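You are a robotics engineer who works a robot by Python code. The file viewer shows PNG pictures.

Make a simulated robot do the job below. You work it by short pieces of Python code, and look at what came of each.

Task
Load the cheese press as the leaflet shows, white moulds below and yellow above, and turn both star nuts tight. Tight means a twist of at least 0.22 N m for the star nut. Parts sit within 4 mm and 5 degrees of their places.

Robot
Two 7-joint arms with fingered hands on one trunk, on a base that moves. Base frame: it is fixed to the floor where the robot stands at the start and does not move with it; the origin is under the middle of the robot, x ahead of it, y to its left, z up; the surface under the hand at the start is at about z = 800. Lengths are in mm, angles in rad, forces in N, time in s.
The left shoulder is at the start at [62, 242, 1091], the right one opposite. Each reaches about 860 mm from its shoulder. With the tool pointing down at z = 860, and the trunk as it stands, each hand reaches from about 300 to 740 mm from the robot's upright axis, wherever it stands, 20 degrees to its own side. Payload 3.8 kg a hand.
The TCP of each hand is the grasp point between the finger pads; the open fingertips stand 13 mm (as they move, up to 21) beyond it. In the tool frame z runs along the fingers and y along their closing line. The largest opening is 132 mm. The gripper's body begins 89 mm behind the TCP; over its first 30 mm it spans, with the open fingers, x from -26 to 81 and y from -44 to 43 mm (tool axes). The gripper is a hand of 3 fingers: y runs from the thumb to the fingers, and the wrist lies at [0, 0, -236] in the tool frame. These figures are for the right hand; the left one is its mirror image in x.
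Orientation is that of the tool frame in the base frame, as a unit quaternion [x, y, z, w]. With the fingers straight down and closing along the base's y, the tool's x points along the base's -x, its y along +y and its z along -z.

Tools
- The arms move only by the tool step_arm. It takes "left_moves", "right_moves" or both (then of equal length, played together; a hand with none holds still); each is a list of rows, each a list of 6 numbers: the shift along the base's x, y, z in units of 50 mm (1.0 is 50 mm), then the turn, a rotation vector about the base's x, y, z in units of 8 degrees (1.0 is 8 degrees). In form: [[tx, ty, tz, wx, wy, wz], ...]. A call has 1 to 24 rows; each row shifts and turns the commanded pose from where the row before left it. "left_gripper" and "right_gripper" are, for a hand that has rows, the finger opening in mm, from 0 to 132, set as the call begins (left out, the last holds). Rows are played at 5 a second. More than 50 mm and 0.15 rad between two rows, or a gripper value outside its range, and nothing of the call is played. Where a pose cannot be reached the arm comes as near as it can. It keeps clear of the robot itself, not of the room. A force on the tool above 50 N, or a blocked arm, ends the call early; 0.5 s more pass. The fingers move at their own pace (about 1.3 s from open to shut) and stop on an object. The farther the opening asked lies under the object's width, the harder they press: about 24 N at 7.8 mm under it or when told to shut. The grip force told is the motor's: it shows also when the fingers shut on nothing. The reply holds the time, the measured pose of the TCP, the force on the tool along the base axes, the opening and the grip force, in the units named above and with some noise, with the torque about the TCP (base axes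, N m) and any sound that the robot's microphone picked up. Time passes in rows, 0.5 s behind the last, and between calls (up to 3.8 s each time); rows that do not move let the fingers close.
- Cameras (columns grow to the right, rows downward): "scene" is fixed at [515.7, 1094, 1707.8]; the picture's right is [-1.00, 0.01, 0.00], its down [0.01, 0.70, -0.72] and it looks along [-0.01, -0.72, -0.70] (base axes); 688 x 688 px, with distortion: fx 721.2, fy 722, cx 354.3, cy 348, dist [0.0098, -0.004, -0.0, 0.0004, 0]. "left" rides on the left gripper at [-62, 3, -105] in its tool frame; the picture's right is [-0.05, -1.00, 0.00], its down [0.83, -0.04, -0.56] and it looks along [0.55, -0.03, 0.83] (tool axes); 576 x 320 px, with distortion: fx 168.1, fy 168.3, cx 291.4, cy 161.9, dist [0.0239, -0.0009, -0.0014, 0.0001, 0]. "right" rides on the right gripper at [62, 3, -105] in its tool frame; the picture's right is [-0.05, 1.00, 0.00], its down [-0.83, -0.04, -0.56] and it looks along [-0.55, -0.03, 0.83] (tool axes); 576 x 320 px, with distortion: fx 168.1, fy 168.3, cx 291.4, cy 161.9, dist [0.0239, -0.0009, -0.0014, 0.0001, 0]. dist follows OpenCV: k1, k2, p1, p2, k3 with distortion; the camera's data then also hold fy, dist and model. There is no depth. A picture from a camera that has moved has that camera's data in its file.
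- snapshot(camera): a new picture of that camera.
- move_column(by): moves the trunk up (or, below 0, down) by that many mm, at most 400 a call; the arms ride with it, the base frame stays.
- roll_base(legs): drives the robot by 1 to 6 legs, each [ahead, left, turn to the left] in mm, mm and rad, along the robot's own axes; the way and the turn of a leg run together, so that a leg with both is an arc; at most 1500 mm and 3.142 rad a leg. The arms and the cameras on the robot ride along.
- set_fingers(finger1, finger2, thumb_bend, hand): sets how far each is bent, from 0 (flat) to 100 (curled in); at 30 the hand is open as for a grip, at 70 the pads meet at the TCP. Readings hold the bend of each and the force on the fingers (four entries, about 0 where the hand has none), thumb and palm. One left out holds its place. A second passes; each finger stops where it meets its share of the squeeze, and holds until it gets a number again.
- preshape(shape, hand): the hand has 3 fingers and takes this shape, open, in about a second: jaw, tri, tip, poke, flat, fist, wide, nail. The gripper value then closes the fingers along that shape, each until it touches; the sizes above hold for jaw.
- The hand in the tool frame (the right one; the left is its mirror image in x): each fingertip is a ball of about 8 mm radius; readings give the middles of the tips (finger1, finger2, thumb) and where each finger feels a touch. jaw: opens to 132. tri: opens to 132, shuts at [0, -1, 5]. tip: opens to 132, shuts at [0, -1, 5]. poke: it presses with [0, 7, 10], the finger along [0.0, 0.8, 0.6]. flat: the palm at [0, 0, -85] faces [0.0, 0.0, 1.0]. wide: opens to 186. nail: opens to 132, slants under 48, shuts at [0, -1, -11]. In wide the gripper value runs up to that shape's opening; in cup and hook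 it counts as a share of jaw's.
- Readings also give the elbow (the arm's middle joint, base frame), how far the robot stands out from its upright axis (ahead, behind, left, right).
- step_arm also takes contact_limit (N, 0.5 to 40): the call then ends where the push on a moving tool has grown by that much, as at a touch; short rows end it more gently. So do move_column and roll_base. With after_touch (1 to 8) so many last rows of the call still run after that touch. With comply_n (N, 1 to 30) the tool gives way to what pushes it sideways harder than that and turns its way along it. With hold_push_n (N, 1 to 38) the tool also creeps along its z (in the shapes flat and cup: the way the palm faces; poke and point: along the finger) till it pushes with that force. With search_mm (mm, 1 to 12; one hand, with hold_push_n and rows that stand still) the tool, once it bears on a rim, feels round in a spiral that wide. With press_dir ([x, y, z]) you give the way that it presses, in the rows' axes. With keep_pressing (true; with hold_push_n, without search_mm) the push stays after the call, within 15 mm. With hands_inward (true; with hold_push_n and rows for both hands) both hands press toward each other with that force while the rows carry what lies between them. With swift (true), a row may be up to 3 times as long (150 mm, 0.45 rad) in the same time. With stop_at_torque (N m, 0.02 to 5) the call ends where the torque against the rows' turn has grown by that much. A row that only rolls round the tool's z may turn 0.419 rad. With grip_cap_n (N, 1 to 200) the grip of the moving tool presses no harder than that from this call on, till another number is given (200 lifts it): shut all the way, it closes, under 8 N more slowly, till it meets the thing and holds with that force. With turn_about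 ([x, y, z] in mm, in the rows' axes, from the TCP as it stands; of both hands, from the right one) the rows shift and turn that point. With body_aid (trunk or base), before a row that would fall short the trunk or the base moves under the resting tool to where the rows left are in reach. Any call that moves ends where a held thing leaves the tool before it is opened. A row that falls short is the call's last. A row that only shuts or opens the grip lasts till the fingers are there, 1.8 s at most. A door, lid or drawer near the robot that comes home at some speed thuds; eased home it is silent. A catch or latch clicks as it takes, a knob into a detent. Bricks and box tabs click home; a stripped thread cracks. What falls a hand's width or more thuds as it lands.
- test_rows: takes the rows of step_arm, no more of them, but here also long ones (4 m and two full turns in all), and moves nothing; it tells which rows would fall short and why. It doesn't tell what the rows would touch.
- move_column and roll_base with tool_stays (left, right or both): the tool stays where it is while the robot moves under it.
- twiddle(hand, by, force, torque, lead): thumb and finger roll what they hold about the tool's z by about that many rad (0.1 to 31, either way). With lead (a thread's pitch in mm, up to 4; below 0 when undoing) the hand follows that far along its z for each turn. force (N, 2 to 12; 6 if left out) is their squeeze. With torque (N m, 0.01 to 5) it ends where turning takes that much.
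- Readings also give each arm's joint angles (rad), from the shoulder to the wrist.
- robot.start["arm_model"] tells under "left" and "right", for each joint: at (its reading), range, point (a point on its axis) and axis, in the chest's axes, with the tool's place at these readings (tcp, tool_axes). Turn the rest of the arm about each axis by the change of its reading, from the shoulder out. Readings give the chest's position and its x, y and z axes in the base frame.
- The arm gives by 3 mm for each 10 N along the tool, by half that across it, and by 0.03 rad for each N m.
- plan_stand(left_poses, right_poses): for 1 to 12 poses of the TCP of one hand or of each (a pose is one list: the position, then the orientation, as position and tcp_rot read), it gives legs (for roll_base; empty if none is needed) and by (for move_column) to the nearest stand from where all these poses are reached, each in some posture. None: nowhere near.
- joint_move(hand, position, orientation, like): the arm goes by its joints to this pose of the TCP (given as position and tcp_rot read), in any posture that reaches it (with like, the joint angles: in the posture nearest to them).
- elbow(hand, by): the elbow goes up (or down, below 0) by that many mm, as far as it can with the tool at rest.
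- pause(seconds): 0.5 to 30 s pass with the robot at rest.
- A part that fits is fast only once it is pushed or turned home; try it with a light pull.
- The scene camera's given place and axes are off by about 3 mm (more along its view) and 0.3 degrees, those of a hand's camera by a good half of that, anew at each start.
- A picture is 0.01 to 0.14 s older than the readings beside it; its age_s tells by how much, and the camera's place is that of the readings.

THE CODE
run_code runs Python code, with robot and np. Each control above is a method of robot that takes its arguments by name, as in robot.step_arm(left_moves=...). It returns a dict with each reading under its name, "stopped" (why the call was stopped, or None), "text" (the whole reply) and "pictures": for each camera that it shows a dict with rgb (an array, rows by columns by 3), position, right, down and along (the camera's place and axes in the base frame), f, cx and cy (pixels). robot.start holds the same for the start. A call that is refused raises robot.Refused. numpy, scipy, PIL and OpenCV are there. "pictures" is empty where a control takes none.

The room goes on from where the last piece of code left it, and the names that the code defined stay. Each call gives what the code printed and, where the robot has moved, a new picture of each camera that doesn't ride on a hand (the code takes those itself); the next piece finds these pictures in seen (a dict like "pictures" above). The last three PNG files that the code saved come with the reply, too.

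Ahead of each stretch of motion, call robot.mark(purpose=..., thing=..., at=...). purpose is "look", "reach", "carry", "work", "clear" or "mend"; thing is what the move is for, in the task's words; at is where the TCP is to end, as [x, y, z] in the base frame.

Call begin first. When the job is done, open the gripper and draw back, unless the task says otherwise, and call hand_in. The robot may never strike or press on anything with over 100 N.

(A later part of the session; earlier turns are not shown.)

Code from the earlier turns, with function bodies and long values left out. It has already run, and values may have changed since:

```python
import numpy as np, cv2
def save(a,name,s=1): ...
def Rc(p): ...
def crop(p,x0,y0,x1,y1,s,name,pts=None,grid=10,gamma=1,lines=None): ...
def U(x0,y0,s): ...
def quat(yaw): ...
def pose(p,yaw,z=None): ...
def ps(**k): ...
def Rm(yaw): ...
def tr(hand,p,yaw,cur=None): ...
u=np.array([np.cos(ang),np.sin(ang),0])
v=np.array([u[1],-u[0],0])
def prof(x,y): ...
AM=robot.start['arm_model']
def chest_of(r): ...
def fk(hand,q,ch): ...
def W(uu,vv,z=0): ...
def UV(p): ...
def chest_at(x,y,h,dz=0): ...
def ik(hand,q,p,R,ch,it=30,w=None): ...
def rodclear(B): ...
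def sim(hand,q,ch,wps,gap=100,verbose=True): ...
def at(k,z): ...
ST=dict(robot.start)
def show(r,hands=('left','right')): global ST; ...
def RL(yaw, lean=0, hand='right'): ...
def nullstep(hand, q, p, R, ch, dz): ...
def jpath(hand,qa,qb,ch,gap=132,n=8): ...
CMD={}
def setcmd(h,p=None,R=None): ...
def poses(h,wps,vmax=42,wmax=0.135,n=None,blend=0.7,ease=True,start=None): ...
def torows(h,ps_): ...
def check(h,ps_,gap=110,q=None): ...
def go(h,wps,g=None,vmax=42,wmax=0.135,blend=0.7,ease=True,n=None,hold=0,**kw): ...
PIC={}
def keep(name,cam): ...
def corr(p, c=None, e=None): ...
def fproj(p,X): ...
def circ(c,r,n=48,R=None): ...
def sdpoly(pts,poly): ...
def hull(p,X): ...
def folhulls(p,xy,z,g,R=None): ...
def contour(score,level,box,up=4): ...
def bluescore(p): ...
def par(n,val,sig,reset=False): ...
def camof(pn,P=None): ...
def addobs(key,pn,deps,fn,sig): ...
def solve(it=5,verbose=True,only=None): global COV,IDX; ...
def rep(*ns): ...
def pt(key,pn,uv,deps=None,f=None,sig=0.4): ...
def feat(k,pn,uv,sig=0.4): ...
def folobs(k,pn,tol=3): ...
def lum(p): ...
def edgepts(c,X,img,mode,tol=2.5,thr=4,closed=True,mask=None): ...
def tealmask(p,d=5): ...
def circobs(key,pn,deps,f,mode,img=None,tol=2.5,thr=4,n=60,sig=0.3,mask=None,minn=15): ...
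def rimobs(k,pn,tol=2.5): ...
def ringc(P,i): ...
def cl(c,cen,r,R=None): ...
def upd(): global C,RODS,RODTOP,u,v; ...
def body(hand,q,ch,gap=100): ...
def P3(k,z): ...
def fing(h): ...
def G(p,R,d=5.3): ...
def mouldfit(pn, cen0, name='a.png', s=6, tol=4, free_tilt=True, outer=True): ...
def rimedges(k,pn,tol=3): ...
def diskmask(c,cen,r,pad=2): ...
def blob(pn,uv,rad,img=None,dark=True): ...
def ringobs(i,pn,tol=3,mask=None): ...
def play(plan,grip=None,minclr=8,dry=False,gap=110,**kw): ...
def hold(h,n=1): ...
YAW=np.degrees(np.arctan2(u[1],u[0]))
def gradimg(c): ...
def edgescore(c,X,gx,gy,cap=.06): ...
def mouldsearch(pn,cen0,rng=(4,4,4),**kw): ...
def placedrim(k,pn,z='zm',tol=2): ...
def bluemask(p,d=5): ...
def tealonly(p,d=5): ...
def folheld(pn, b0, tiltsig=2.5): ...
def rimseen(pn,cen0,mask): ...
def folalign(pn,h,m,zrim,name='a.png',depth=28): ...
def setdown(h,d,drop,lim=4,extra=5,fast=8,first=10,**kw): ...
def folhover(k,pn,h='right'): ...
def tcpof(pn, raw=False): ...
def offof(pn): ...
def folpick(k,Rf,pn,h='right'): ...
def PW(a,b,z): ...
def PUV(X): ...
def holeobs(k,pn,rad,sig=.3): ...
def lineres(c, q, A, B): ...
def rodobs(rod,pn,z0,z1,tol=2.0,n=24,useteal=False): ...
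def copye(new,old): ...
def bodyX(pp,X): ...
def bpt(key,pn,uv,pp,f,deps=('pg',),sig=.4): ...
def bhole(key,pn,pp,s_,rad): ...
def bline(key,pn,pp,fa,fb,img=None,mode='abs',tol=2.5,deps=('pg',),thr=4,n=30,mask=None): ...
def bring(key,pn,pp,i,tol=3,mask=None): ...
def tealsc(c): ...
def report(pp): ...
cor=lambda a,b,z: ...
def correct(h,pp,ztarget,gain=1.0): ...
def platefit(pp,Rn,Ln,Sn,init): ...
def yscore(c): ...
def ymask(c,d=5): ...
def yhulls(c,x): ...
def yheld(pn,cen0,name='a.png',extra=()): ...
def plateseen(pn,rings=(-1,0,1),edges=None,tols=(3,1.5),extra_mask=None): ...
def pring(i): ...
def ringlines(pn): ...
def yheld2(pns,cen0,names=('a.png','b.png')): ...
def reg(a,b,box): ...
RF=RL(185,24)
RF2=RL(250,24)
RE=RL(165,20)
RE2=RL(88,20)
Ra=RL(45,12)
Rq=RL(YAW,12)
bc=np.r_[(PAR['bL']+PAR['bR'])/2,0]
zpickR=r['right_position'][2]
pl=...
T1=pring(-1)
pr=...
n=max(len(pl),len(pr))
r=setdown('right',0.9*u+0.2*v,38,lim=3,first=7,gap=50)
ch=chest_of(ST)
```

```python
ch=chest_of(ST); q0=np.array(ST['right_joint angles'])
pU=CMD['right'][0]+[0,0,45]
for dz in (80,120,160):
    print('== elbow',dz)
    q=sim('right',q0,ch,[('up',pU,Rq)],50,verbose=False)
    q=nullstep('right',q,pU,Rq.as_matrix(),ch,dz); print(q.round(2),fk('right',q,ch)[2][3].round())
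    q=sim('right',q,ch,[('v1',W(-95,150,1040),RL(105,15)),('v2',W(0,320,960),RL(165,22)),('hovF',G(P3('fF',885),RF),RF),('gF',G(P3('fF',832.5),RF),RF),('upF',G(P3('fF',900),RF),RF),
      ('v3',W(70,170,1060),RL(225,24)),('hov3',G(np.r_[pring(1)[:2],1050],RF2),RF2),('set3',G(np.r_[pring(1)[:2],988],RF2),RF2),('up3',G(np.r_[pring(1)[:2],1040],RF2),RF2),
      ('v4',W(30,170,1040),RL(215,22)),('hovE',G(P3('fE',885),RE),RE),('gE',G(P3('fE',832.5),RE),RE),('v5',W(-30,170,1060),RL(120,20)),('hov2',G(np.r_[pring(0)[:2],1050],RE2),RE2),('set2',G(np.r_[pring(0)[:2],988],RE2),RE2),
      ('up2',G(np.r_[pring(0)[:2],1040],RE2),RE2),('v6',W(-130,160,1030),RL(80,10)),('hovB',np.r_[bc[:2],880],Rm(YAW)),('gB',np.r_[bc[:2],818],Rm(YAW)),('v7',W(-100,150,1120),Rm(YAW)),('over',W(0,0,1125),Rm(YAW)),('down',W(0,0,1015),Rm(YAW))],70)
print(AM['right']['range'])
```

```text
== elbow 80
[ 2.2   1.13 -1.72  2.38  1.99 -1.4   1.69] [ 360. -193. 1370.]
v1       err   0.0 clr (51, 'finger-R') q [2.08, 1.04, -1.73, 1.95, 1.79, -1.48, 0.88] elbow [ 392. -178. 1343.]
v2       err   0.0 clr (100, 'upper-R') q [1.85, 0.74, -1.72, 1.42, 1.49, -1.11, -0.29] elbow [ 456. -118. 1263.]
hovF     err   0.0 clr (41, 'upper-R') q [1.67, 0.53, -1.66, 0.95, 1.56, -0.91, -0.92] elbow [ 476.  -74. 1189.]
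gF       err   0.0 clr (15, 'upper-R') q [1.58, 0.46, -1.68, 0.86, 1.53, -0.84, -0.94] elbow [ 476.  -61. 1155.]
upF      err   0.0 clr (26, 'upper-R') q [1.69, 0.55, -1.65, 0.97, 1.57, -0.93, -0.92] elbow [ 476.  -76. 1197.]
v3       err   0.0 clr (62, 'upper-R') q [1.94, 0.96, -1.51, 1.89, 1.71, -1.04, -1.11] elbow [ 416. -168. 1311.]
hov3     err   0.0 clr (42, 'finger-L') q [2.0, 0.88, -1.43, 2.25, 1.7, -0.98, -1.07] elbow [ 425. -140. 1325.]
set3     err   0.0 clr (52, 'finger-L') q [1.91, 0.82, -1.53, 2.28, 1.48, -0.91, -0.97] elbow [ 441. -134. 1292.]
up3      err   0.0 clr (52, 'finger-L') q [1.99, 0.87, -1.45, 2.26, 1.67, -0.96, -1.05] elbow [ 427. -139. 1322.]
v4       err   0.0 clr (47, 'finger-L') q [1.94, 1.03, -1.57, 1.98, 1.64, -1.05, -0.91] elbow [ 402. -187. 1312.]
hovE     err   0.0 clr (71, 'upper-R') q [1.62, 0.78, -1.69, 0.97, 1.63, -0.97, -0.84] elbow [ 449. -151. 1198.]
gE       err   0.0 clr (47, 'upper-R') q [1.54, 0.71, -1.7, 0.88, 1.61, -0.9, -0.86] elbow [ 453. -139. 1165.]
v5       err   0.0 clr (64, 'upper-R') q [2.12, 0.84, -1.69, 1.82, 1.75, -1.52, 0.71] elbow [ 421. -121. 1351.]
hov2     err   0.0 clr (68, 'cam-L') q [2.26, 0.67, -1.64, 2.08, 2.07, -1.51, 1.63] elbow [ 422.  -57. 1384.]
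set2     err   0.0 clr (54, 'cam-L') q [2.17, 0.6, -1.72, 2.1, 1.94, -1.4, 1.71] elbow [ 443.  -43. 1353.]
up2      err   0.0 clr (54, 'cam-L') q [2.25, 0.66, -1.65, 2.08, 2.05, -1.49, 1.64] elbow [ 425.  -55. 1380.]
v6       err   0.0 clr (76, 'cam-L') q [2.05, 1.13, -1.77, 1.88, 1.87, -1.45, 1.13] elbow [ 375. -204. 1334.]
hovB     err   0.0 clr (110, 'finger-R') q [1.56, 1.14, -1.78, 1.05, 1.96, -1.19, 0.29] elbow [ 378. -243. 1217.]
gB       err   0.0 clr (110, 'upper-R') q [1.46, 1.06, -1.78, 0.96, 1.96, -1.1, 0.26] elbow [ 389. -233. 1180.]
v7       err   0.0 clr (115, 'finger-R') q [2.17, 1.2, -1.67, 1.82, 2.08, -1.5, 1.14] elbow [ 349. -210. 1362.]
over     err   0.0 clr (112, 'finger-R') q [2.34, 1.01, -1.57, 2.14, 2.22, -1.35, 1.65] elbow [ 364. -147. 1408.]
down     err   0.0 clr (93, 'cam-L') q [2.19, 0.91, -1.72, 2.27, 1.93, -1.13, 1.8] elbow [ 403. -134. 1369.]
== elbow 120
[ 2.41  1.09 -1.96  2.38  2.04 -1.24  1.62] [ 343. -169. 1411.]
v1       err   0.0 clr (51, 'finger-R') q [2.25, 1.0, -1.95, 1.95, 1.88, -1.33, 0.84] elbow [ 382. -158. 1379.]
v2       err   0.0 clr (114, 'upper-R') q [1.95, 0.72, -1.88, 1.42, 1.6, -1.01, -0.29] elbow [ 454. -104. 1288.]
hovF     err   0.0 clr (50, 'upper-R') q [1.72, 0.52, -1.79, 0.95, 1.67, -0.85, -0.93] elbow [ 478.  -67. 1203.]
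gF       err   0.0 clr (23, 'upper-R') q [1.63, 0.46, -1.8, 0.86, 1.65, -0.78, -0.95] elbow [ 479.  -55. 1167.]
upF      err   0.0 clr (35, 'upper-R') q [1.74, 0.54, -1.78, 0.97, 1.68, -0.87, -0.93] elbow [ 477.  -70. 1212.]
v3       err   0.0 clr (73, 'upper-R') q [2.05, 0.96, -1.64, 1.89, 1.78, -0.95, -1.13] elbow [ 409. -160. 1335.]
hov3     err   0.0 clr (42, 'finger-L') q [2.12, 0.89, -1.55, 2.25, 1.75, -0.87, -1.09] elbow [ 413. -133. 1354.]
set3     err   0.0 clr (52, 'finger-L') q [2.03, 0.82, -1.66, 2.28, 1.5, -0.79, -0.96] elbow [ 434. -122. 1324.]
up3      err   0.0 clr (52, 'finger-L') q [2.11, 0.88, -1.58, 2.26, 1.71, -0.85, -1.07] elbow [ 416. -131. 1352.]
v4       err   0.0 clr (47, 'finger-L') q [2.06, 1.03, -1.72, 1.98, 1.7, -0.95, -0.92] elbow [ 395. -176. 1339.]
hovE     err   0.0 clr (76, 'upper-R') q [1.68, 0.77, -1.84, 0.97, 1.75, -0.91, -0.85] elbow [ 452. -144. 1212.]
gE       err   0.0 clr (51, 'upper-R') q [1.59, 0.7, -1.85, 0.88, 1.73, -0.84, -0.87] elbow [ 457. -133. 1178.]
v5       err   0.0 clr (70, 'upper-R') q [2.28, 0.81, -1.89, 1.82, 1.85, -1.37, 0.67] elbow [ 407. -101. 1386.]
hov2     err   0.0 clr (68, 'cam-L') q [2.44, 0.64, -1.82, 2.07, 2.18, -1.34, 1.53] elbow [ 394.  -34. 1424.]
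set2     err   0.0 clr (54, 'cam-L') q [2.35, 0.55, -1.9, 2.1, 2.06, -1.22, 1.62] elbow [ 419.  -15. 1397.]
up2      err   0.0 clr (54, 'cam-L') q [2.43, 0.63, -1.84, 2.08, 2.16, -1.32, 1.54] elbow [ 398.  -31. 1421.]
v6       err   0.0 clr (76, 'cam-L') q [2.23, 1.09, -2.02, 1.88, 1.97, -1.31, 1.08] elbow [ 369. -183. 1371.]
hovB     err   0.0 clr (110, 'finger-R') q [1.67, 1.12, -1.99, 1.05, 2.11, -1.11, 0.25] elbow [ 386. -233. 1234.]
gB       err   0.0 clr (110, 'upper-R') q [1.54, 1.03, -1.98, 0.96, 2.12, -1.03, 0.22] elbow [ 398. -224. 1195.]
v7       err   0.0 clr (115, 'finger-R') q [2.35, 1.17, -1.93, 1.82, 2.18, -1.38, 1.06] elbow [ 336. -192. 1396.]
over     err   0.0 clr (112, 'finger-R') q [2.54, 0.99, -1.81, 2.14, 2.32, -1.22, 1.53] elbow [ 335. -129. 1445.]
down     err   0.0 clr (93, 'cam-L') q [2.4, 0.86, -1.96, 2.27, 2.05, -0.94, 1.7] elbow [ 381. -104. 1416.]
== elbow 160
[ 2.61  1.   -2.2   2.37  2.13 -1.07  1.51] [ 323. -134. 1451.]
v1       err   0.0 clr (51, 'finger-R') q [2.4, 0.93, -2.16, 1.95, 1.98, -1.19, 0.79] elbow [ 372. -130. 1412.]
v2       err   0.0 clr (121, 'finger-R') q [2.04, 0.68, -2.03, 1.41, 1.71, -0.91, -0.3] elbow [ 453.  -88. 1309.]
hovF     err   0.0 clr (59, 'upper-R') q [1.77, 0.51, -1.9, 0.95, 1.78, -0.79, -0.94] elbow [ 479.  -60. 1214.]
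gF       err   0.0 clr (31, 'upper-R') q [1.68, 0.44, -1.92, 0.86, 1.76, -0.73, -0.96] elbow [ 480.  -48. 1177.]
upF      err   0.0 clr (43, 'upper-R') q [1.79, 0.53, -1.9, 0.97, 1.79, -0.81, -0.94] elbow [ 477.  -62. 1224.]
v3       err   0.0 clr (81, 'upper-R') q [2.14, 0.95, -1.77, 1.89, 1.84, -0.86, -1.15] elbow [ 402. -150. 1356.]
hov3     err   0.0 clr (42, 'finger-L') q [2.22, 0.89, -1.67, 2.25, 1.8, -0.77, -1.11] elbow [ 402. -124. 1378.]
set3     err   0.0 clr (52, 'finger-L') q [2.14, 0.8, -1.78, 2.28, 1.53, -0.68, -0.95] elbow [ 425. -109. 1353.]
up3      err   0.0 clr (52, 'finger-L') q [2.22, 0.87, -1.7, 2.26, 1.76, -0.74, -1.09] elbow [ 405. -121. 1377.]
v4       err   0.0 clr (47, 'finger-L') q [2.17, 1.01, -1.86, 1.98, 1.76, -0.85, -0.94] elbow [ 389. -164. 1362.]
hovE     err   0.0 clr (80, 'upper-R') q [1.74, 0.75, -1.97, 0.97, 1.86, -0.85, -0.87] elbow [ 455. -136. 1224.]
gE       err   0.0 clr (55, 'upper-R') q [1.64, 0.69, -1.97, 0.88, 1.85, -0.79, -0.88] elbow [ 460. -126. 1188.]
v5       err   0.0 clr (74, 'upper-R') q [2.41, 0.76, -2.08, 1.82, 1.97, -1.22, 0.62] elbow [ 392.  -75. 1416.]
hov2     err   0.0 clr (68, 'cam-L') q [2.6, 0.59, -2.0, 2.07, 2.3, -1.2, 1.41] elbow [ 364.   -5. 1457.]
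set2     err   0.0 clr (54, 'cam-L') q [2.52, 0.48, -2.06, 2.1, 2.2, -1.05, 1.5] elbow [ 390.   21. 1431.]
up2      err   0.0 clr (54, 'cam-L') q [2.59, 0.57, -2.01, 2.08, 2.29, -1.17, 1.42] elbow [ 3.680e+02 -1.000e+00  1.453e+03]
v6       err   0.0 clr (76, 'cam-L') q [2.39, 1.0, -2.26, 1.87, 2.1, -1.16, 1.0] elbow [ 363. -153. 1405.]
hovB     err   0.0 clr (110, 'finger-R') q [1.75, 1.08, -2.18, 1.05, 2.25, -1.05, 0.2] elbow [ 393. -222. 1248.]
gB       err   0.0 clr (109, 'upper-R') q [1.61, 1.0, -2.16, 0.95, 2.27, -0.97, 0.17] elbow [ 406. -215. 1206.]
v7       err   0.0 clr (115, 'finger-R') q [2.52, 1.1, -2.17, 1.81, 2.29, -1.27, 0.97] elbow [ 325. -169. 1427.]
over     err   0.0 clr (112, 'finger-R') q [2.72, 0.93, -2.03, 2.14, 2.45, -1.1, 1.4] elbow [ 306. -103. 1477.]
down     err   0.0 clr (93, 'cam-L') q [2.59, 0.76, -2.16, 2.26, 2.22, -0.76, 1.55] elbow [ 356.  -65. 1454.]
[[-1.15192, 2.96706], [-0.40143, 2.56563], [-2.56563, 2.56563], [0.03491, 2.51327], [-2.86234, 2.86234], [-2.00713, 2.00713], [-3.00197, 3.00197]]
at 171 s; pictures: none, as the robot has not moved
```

```python
robot.mark(purpose='clear',thing='follower in right yellow mould',at=[float(x) for x in pU])
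play({'right':hold('right',2)+poses('right',[(pU,Rq)],vmax=25)},{'right':52},gap=52)
keep('R47','right')
r=show(robot.elbow(hand='right',by=120),('right',))
hF=G(P3('fF',885),RF)
robot.mark(purpose='reach',thing='follower',at=[float(x) for x in G(P3('fF',832.5),RF)])
go('right',[(W(-95,150,1040),RL(105,15)),(W(0,320,960),RL(165,22)),(hF,RF)],g=66,gap=70,minclr=25)
folhover('fF','R48'); crop(PIC['R47'],0,0,576,320,2,'b.png',grid=50); crop(PIC['R48'],0,0,576,320,2,'c.png',grid=50)
```

```text
check right: rows 6 err 0.0 clr (51, 'finger-R') margin 0.10 q [1.82, 1.11, -1.28, 2.38, 1.92, -1.68, 1.8] elbow [ 388. -214. 1291.]
t 173.3 stopped: None | base [157.9, 232.7, -0.109] chest [142.5, 235.3, 1179.7]
  right [409.9, 34.1, 1038.6] uv [-108.6   -0.9] yaw 75.5 z [-0.054 -0.2   -0.978] F [0.4, 0.2, 0.8] M [-0.02, -0.01, -0.01] gap 51.2 grip 0.1
    q [1.81, 1.11, -1.274, 2.384, 1.916, -1.677, 1.805] elbow [390.0, -212.4, 1289.4] clr (51, 'finger-R')
  extra: ["right joints allow a turn about the tool's z of: [1.222, -4.887]"]
    off cmd [-0.4 -0.6 -0.4] [0.07 0.1  0.05]
t 174.9 stopped: None | base [157.8, 232.7, -0.109] chest [144.6, 233.0, 1178.3]
  right [409.4, 33.8, 1038.3] uv [-109.    -1.3] yaw 75.5 z [-0.054 -0.2   -0.978] F [-0.6, 0.8, 0.4] M [-0.03, 0.03, -0.02] gap 51.2 grip 0.0
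    q [2.4, 1.1, -1.937, 2.388, 2.04, -1.26, 1.628] elbow [346.8, -173.8, 1406.5] clr (50, 'finger-R')
  check right: rows 16 err 0.0 clr (50, 'upper-R') margin 0.19 q [1.73, 0.53, -1.78, 0.97, 1.65, -0.86, -0.91] elbow [ 480.  -71. 1202.]
t 178.5 stopped: None | base [157.9, 232.7, -0.109] chest [142.2, 235.4, 1180.8]
  right [822.8, 74.9, 888.8] uv [ 34.5 388.6] yaw 185.2 z [ 0.406  0.036 -0.913] F [0.0, 0.6, -1.1] M [0.01, -0.01, -0.02] gap 64.5 grip 0.0
    q [1.695, 0.522, -1.745, 0.944, 1.635, -0.869, -0.934] elbow [480.1, -71.4, 1201.0] clr (47, 'upper-R')
  extra: ["right joints allow a turn about the tool's z of: [4.014, -1.92]"]
    off cmd [ 0.2 -0.5 -1. ] [-0.04 -0.04  0.15]
fF [824.8  75.5] +- [0.3 0.3]
e_R48 [ 0.6 -0.5  0.3  0.4  0.5  0.3] +- [0.4 0.4 0.5 1.4 1.4 1.5]
at 178 s; pictures: scene, a.png, b.png, c.png
```

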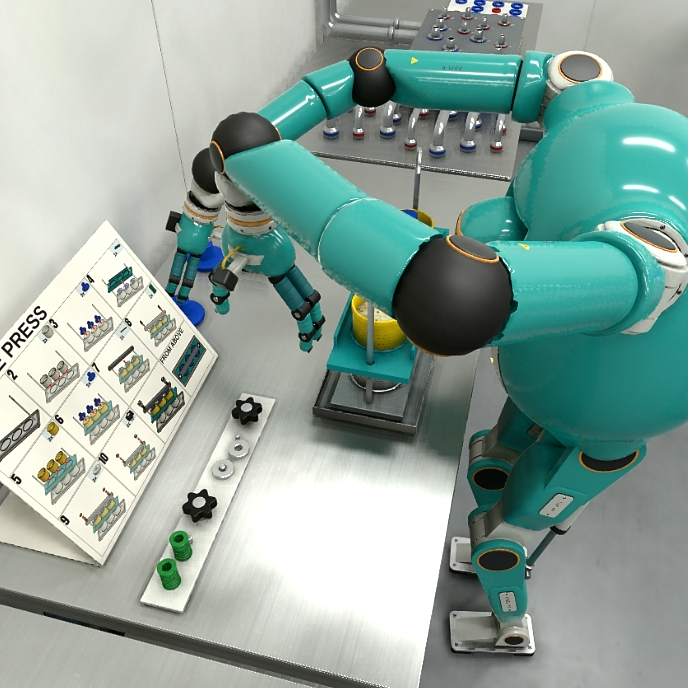

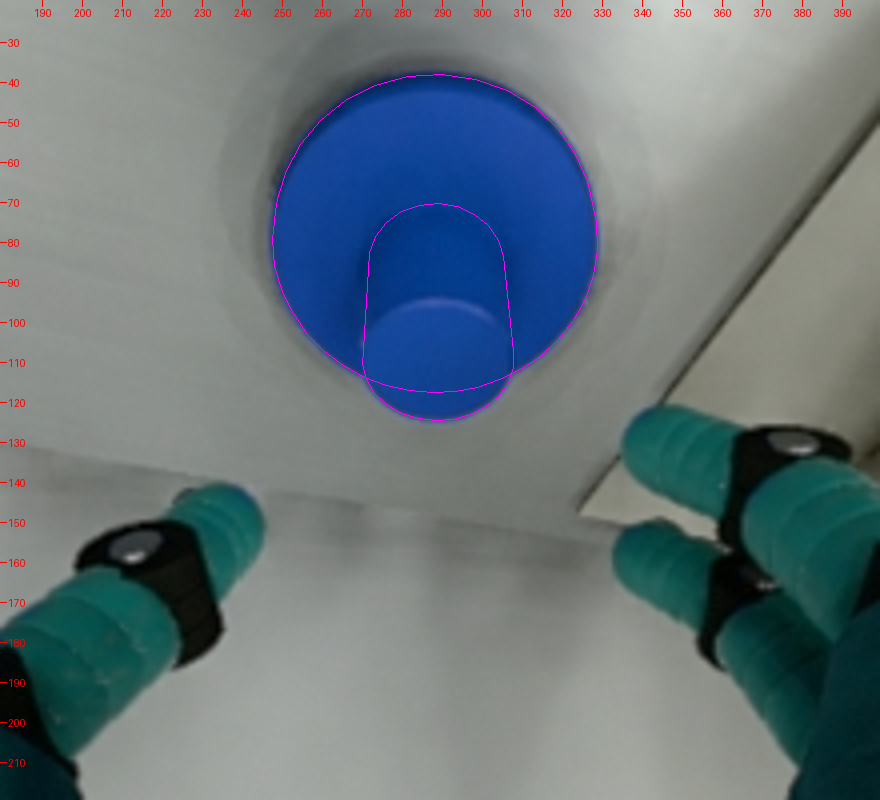

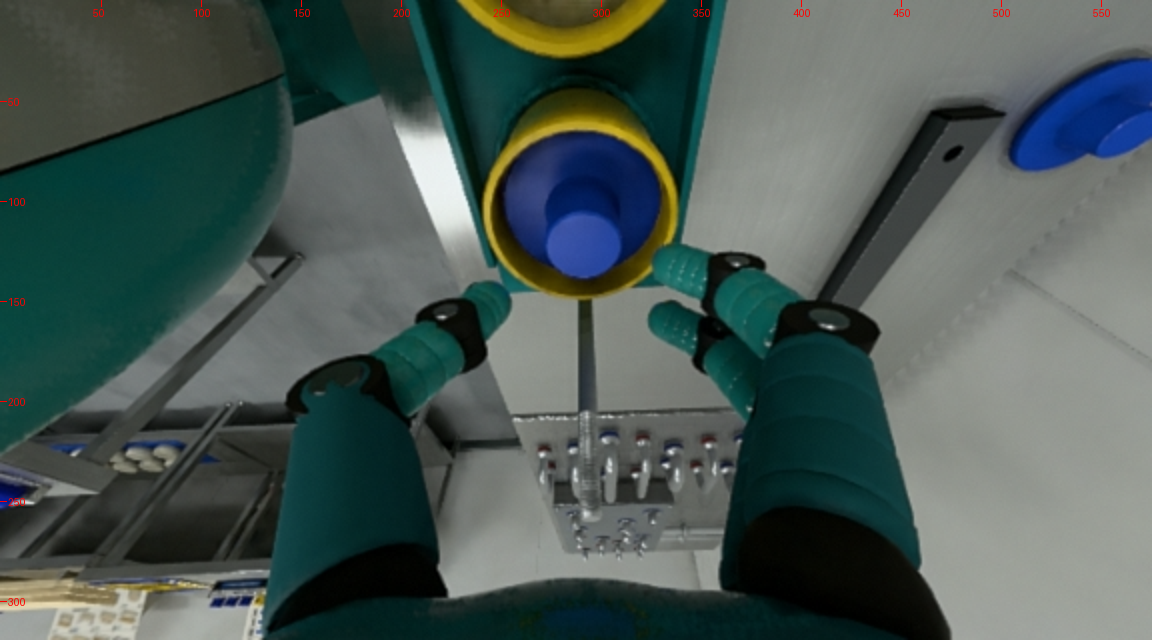

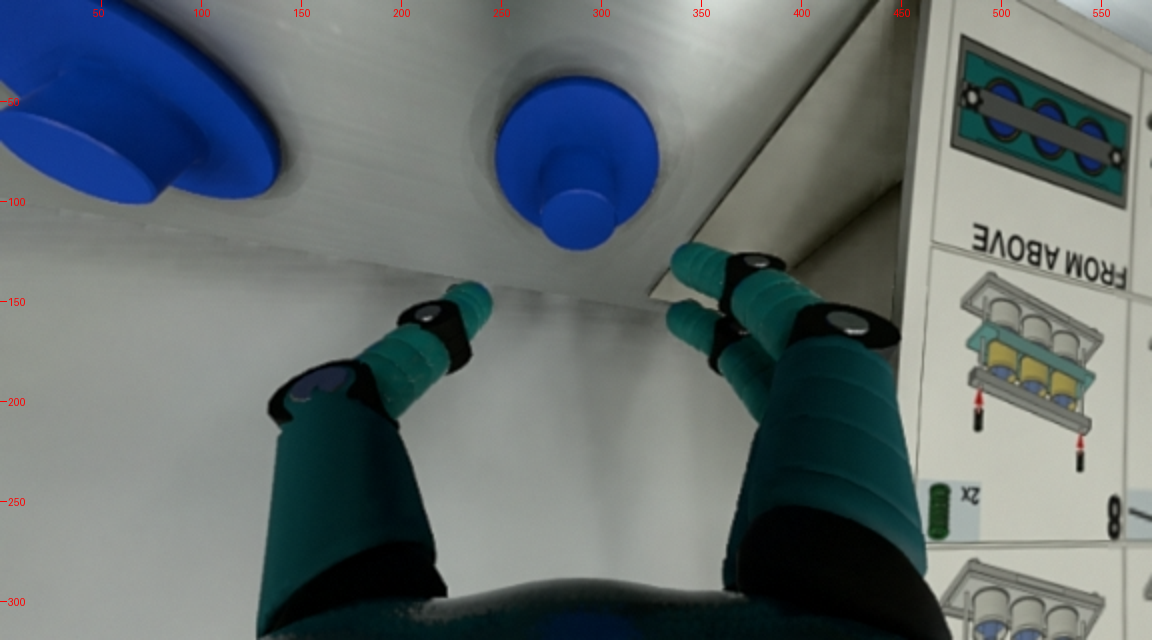

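```python
folpick('fF',RF,'R48'); zF=CMD['right'][0][2]; keep('R49','right')
h3=G(np.r_[pring(1)[:2],1025],RF2)
robot.mark(purpose='carry',thing='follower',at=[float(x) for x in G(np.r_[pring(1)[:2],988],RF2)])
go('right',[(G(P3('fF',900),RF)-8*u-5*v,RF),(W(30,280,1010),RL(205,24)),(W(70,150,1060),RL(230,24)),(G(np.r_[pring(1)[:2],1052],RF2),RF2),(h3,RF2)],gap=50,minclr=15,vmax=38)
keep('R50','right'); d,x=folalign('R50','right',pring(1)[:2],980.5); crop(PIC['R50'],0,0,576,320,2,'b.png',grid=50); print(zF)
```

```text
off [ 0.6 -0.3 -1.3]
  check right: rows 4 err 0.0 clr (22, 'upper-R') margin 0.80 q [1.61, 0.46, -1.76, 0.86, 1.61, -0.8, -0.94] elbow [ 478.  -57. 1164.]
t 179.7 stopped: None | base [157.9, 232.7, -0.109] chest [142.2, 234.8, 1179.5]
  right [823.2, 75.6, 838.3] uv [ 35.3 388.8] yaw 185.1 z [ 0.406  0.034 -0.913] F [0.7, -1.0, -0.1] M [0.01, 0.01, 0.02] gap 64.5 grip 0.0
    q [1.625, 0.452, -1.778, 0.853, 1.628, -0.798, -0.948] elbow [479.7, -56.7, 1164.3] clr (22, 'upper-R')
  extra: ["right joints allow a turn about the tool's z of: [4.014, -1.92]"]
    off cmd [ 1.   0.1 -0. ] [-0.13 -0.04  0.01]
  check right: rows 1 err 0.0 clr (22, 'upper-R') margin 0.79 q [1.63, 0.46, -1.78, 0.86, 1.63, -0.8, -0.94] elbow [ 478.  -57. 1166.]
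t 180.9 stopped: None | base [157.9, 232.7, -0.109] chest [142.3, 234.9, 1179.4]
  right [823.7, 75.3, 839.0] uv [ 35.2 389.4] yaw 185.1 z [ 0.406  0.034 -0.913] F [-0.8, -0.7, 0.6] M [0.0, -0.01, -0.01] gap 28.6 grip 10.0
    q [1.623, 0.454, -1.778, 0.853, 1.627, -0.796, -0.948] elbow [479.7, -56.7, 1164.3] clr (21, 'upper-R')
  extra: ['left_mean force: [-0.17, 0.03, -0.05]', 'right_mean force: [0.06, 0.07, -0.14]', 'right_touch: [[9.5, 16.2, 6.2], [-9.0, 16.2, 4.3], [0.3, -15.4, 3.2]]', "right joints allow a turn about the tool's z of: [4.014, -1.92]"]
    off cmd [ 1.5 -0.2  0.7] [-0.13 -0.04  0.01]
   tips [[12.7, 22.1, 5.0], [-12.3, 22.4, 5.0], [-0.2, -21.9, 3.7]] forces [3.8, 3.8, 0.1, 0.0, 7.7, 0.0] bend [62.0, 62.0, 62.0]
[[9.5, 16.2, 6.2], [-9.0, 16.2, 4.3], [0.3, -15.4, 3.2]]
  check right: rows 16 err 0.0 clr (35, 'upper-R') margin 0.24 q [2.06, 0.86, -1.57, 2.27, 1.64, -0.86, -1.03] elbow [ 424. -131. 1337.]
t 184.5 stopped: None | base [157.9, 232.7, -0.109] chest [142.1, 234.9, 1179.6]
  right [464.7, 245.5, 1029.6] uv [109.8  -0.9] yaw 250.1 z [ 0.136  0.382 -0.914] F [-0.2, -0.2, -1.3] M [0.05, 0.02, 0.0] gap 28.0 grip 10.3
    q [2.056, 0.855, -1.573, 2.265, 1.641, -0.859, -1.033] elbow [425.9, -127.4, 1338.8] clr (43, 'finger-L')
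  extra: ['right_touch: [[9.2, 16.5, 6.2], [-9.9, 16.7, 4.3], [0.0, -14.3, 4.5]]', "right joints allow a turn about the tool's z of: [5.061, -1.92]"]
    off cmd [ 1.1  1.6 -0.2] [-0.03  0.15  0.14]
follower [462.9 248.1 998.2] uv [111.9  -3.3 998.2] tilt [ 1.3 -1.1]
rim [463.9 248.7] uv [112.7  -2.5 980.5]
shift [1.  0.6 0. ] u,v 0.8 0.9
838.3466590786485
at 185 s; pictures: scene, a.png, b.png
```

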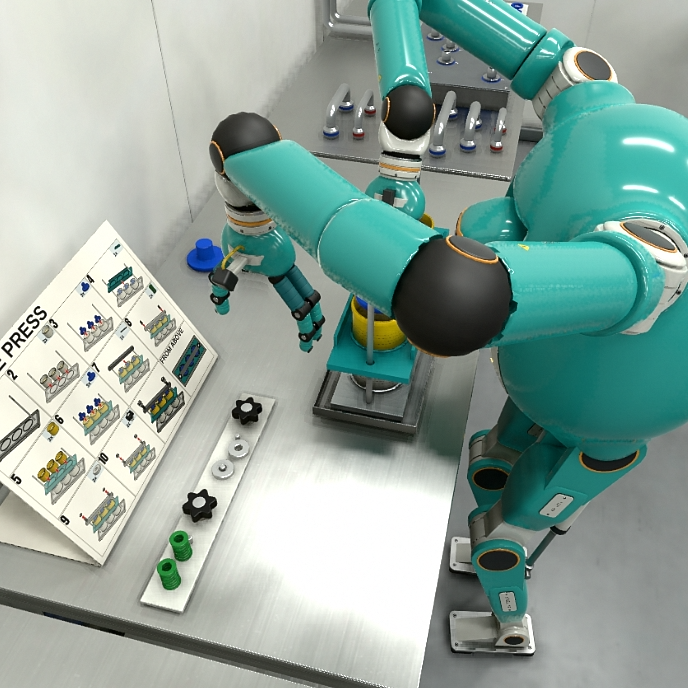

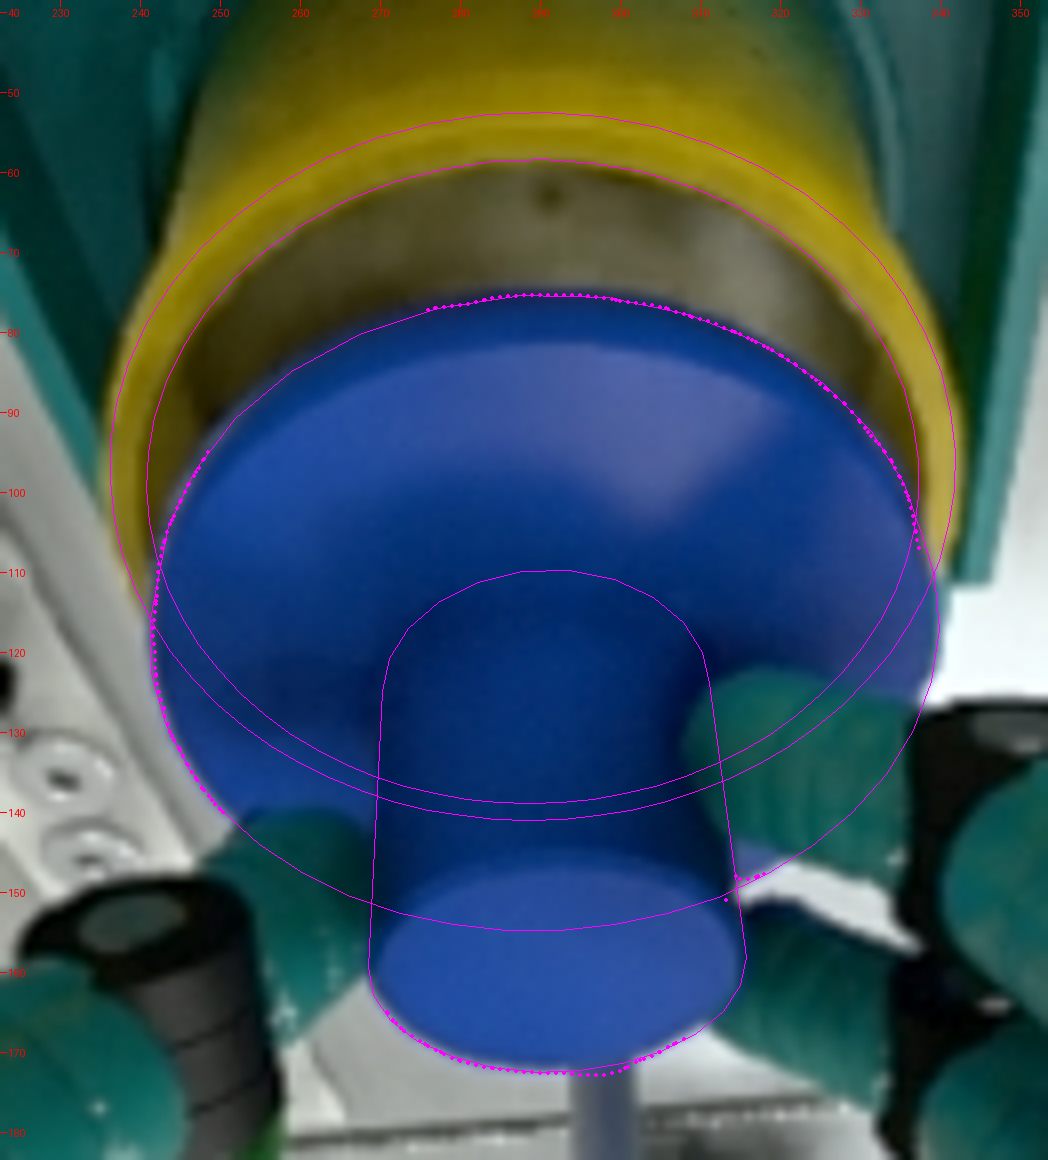

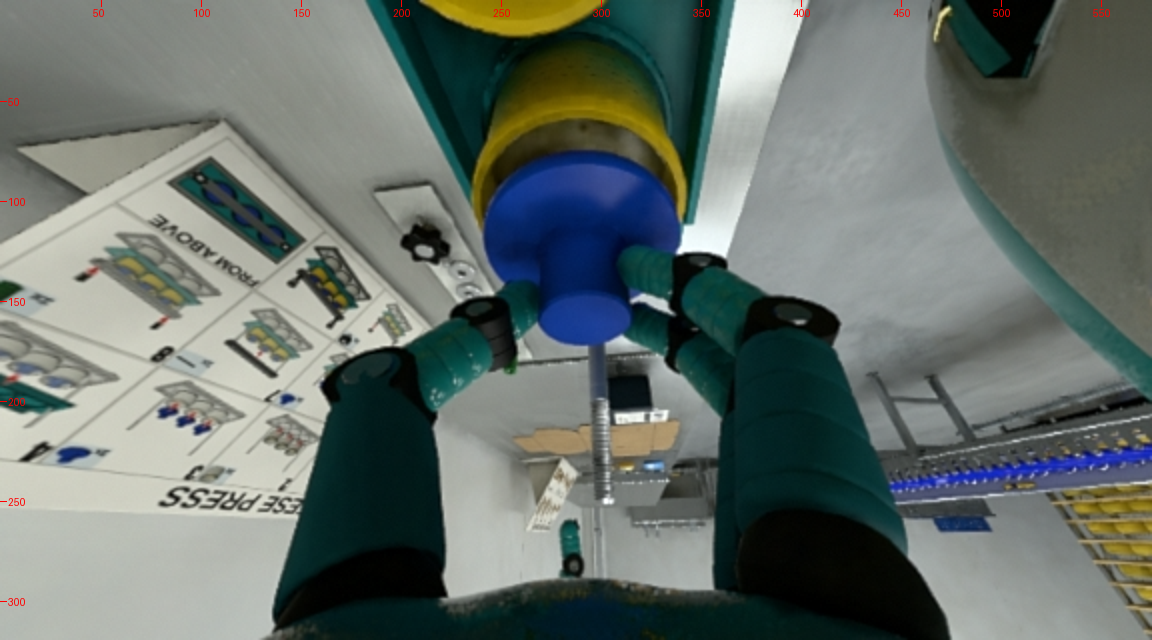

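```python
r=setdown('right',d,36,lim=3,first=7,gap=50)
keep('R51','right'); crop(PIC['R51'],0,0,576,320,2,'b.png',grid=50); print(CMD['right'][0])
```

```text
check right: rows 7 err 0.0 clr (46, 'finger-L') margin 0.24 q [1.99, 0.81, -1.64, 2.28, 1.48, -0.82, -0.96] elbow [ 437. -124. 1314.]
t 186.9 stopped: stopped in row 7 (right hand): the force on the tool changed by as much as was asked; the commanded pose now lies on the row's line, as far along as the tool got | base [157.9, 232.7, -0.109] chest [142.8, 234.7, 1179.9]
  right [463.8, 245.7, 992.8] uv [109.8  -1.8] yaw 250.1 z [ 0.136  0.382 -0.914] F [0.5, -0.3, 1.1] M [-0.01, 0.03, -0.01] gap 28.0 grip 10.1
    q [2.012, 0.813, -1.639, 2.276, 1.504, -0.813, -0.96] elbow [437.1, -122.7, 1318.0] clr (42, 'finger-L')
  extra: ['right_touch: [[9.4, 16.0, 6.4], [-10.2, 16.2, 4.5], [0.2, -14.3, 4.9]]', "right joints allow a turn about the tool's z of: [4.014, -1.92]", "stopped in row 7 (right hand): the force on the tool changed by as much as was asked; the commanded pose now lies on the row's line, as far along as the tool got"]
    off cmd [-0.9  1.3  0. ] [-0.02  0.13  0.2 ]
[464.66986491 244.41052851 992.8       ]
at 187 s; pictures: scene, b.png
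```

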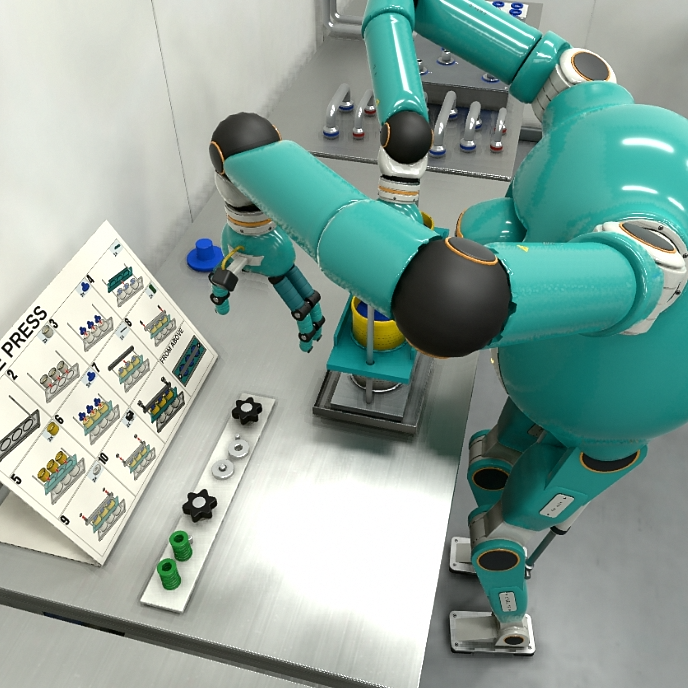

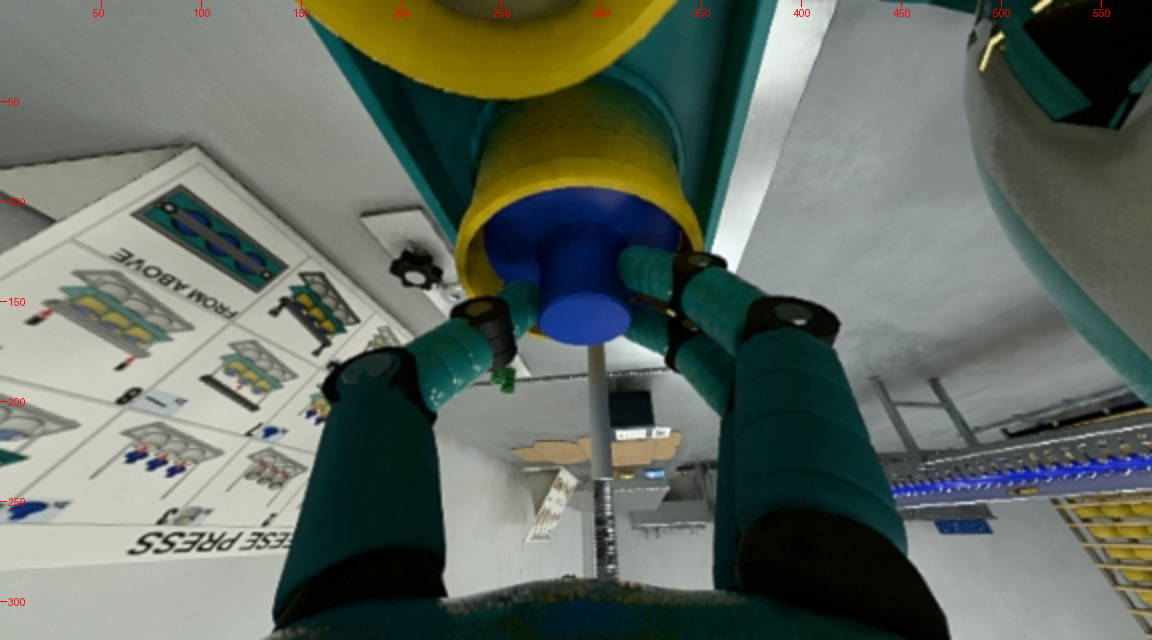

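```python
pU=CMD['right'][0]+[0,0,48]
robot.mark(purpose='clear',thing='follower in left yellow mould',at=[float(x) for x in pU])
play({'right':hold('right',2)+poses('right',[(pU,RF2)],vmax=25)},{'right':52},gap=52)
keep('R52','right')
hE=G(P3('fE',885),RE)
robot.mark(purpose='reach',thing='follower',at=[float(x) for x in G(P3('fE',832.5),RE)])
go('right',[(W(30,170,1040),RL(215,22)),(W(-100,350,960),RL(175,20)),(hE,RE)],g=66,gap=70,minclr=20)
folhover('fE','R53'); crop(PIC['R52'],0,0,576,320,2,'b.png',grid=50); crop(PIC['R53'],0,0,576,320,2,'c.png',grid=50)
```

```text
check right: rows 6 err 0.0 clr (47, 'finger-L') margin 0.24 q [2.09, 0.87, -1.56, 2.26, 1.69, -0.86, -1.06] elbow [ 420. -132. 1345.]
t 189.6 stopped: None | base [157.9, 232.7, -0.109] chest [142.9, 234.8, 1180.0]
  right [465.2, 244.3, 1040.7] uv [ 1.088e+02 -1.000e-01] yaw 250.1 z [ 0.136  0.382 -0.914] F [0.3, 0.1, 0.4] M [0.0, -0.03, 0.0] gap 51.6 grip 0.1
    q [2.077, 0.871, -1.552, 2.26, 1.686, -0.873, -1.056] elbow [421.8, -131.1, 1341.6] clr (47, 'finger-L')
  extra: ["right joints allow a turn about the tool's z of: [5.061, -1.92]"]
    off cmd [ 0.5 -0.1 -0.1] [-0.02  0.13  0.2 ]
  check right: rows 14 err 0.0 clr (46, 'finger-L') margin 0.27 q [1.67, 0.78, -1.81, 0.97, 1.72, -0.92, -0.85] elbow [ 452. -146. 1209.]
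t 192.7 stopped: None | base [157.9, 232.7, -0.109] chest [142.4, 234.7, 1180.3]
  right [805.4, -97.1, 889.3] uv [-136.3  414.9] yaw 165.5 z [ 0.329 -0.083 -0.941] F [-0.9, 0.6, -1.2] M [0.0, 0.01, 0.02] gap 65.2 grip 0.0
    q [1.662, 0.771, -1.794, 0.963, 1.714, -0.929, -0.862] elbow [451.5, -144.5, 1208.5] clr (75, 'upper-R')
  extra: ["right joints allow a turn about the tool's z of: [3.84, -2.094]"]
    off cmd [ 1.3  1.5 -0.7] [0.12 0.13 0.55]
fE [805.9 -99.2] +- [0.3 0.3]
e_R53 [ 0.4  0.1 -0.6  0.1  0.4  0.2] +- [0.4 0.4 0.5 1.4 1.4 1.5]
at 193 s; pictures: scene, a.png, b.png, c.png
```

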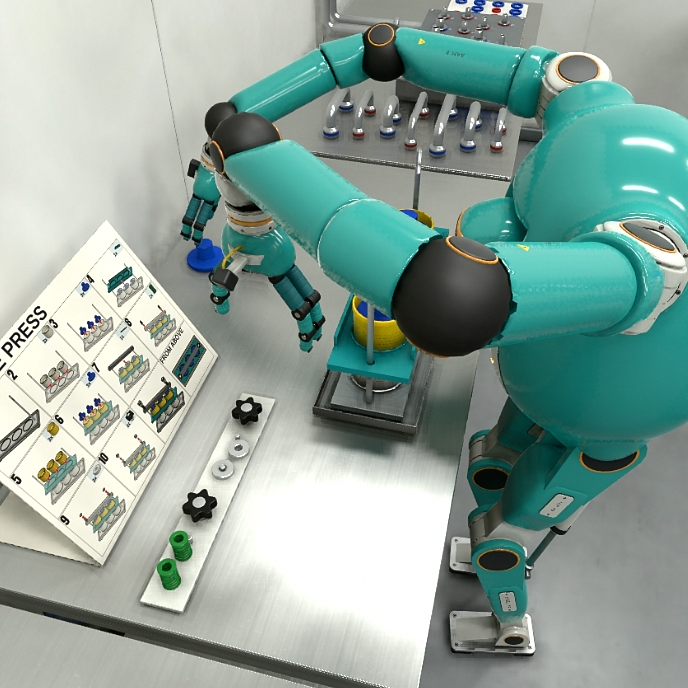

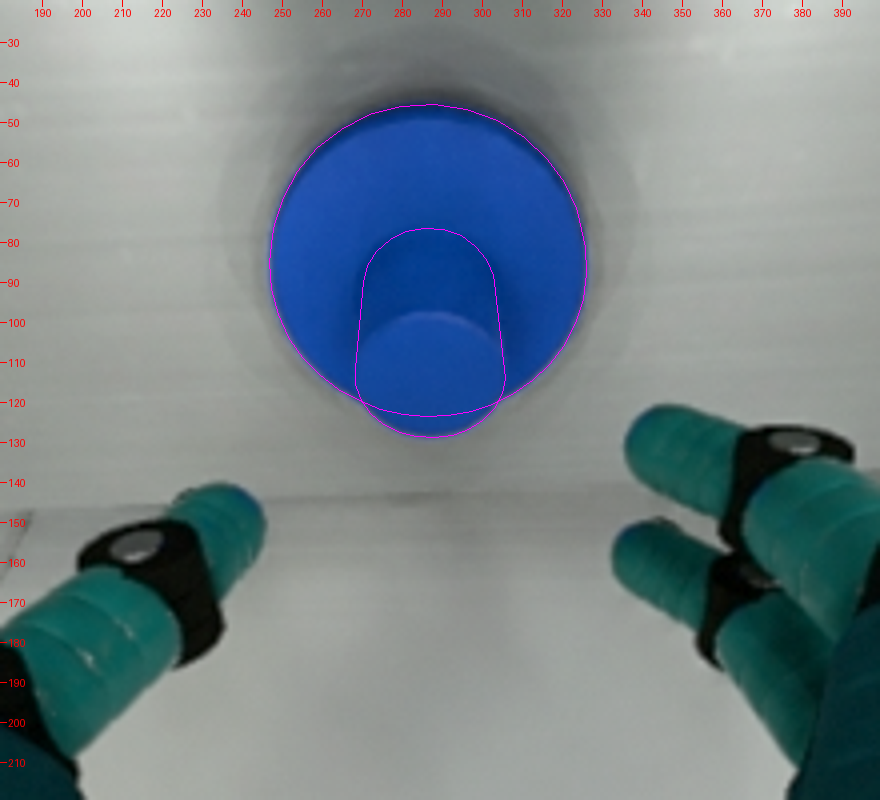

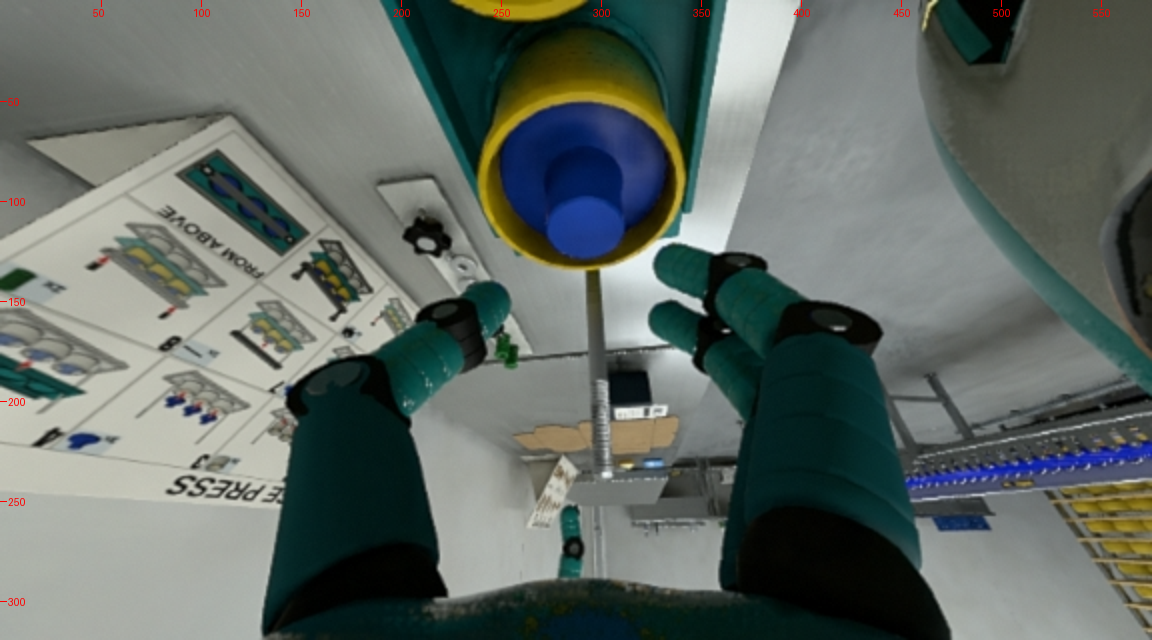

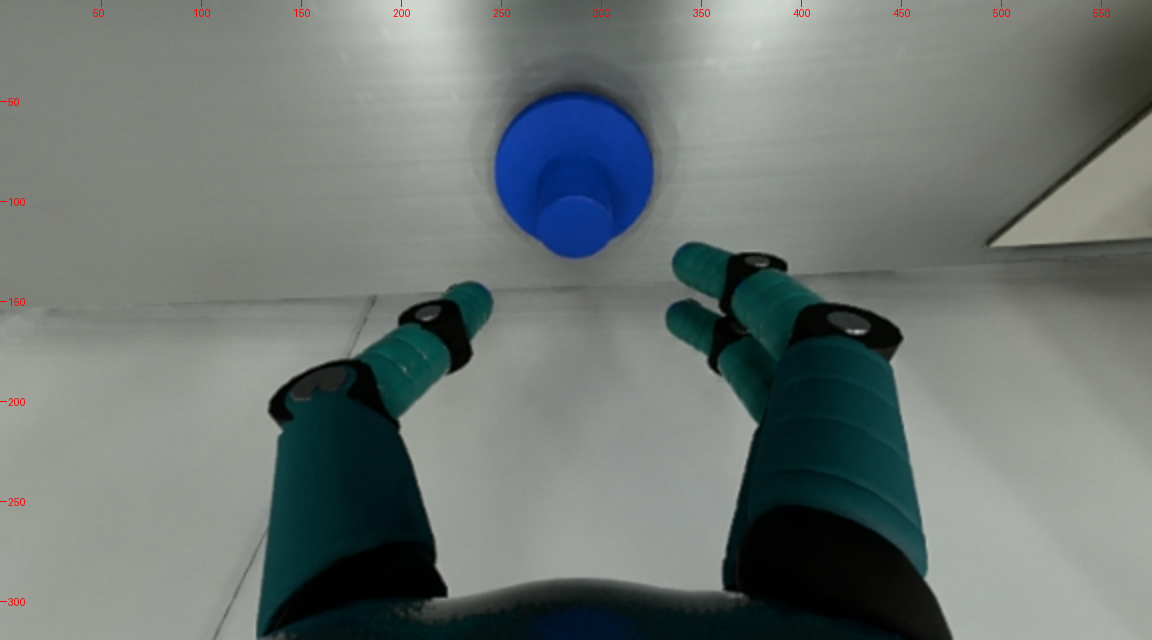

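```python
folpick('fE',RE,'R53'); zE=CMD['right'][0][2]
h2=G(np.r_[pring(0)[:2],1025],RE2)
robot.mark(purpose='carry',thing='follower',at=[float(x) for x in G(np.r_[pring(0)[:2],988],RE2)])
go('right',[(G(P3('fE',900),RE)-8*v,RE),(W(-85,290,1005),RL(145,20)),(W(-30,150,1060),RL(112,20)),(G(np.r_[pring(0)[:2],1052],RE2),RE2),(h2,RE2)],gap=50,minclr=15,vmax=38)
keep('R54','right'); d,x=folalign('R54','right',pring(0)[:2],980.5); crop(PIC['R54'],0,0,576,320,2,'b.png',grid=50); print(zE)
```

```text
off [ 1.2  1.5 -2.4]
  check right: rows 4 err 0.0 clr (52, 'upper-R') margin 0.76 q [1.58, 0.71, -1.81, 0.89, 1.7, -0.86, -0.86] elbow [ 455. -137. 1176.]
t 193.8 stopped: None | base [157.9, 232.7, -0.109] chest [142.5, 234.7, 1180.3]
  right [804.6, -98.2, 837.1] uv [-137.6  414.4] yaw 165.5 z [ 0.332 -0.086 -0.939] F [0.0, 0.2, -1.0] M [0.02, 0.0, -0.01] gap 65.2 grip 0.0
    q [1.569, 0.709, -1.782, 0.881, 1.681, -0.866, -0.873] elbow [455.8, -136.9, 1172.0] clr (50, 'upper-R')
  extra: ["right joints allow a turn about the tool's z of: [4.014, -2.094]"]
    off cmd [ 1.3  1.7 -2.3] [-0.03 -0.08  0.53]
  check right: rows 1 err 0.0 clr (52, 'upper-R') margin 0.78 q [1.57, 0.72, -1.78, 0.89, 1.68, -0.87, -0.86] elbow [ 455. -138. 1174.]
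t 195.1 stopped: None | base [157.9, 232.7, -0.109] chest [142.6, 234.7, 1180.3]
  right [804.5, -98.4, 837.2] uv [-137.8  414.4] yaw 165.5 z [ 0.332 -0.086 -0.939] F [-0.4, -0.3, -0.6] M [0.04, -0.01, 0.01] gap 28.8 grip 10.2
    q [1.571, 0.71, -1.782, 0.883, 1.679, -0.866, -0.871] elbow [454.5, -139.6, 1171.0] clr (51, 'upper-R')
  extra: ['left_mean force: [0.05, -0.1, -0.07]', 'right_mean force: [-0.18, -0.03, 0.05]', 'right_touch: [[8.0, 17.0, 6.4], [-8.9, 16.2, 4.0], [-1.1, -15.3, 4.1]]', "right joints allow a turn about the tool's z of: [4.014, -2.094]"]
    off cmd [ 1.2  1.5 -2.2] [-0.03 -0.08  0.53]
   tips [[12.2, 22.0, 5.5], [-11.5, 22.4, 4.6], [0.4, -21.3, 4.1]] forces [3.6, 4.0, 0.1, 0.1, 7.9, 0.0] bend [62.0, 62.0, 62.0]
[[8.0, 17.0, 6.4], [-8.9, 16.2, 4.0], [-1.1, -15.3, 4.1]]
  check right: rows 17 err 0.0 clr (58, 'cam-L') margin 0.42 q [2.32, 0.63, -1.76, 2.09, 2.07, -1.37, 1.62] elbow [ 418.  -40. 1395.]
t 199.0 stopped: None | base [157.9, 232.7, -0.109] chest [147.2, 233.8, 1176.2]
  right [438.0, 139.5, 1029.1] uv [ 0.5 -0.1] yaw 88.3 z [-0.013 -0.34  -0.94 ] F [0.7, 0.4, -1.3] M [0.0, -0.02, 0.0] gap 27.6 grip 10.0
    q [2.389, 0.628, -1.812, 2.101, 2.11, -1.328, 1.59] elbow [415.3, -35.6, 1404.4] clr (58, 'cam-L')
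  extra: ['right_touch: [[7.2, 16.6, 5.4], [-8.9, 17.6, 4.3], [-0.8, -15.9, 3.7]]', "right joints allow a turn about the tool's z of: [2.094, -4.712]"]
    off cmd [ 1.  -1.6 -0.9] [0.13 0.18 0.24]
follower [438.3 140.  995.1] uv [1.100e+00 1.000e-01 9.951e+02] tilt [-0.5  1.3]
rim [437.9 141.8] uv [ 2.800e+00 -8.000e-01  9.805e+02]
shift [-0.4  1.8  0. ] u,v 1.7 -0.9
839.3624512852602
at 199 s; pictures: scene, a.png, b.png
```

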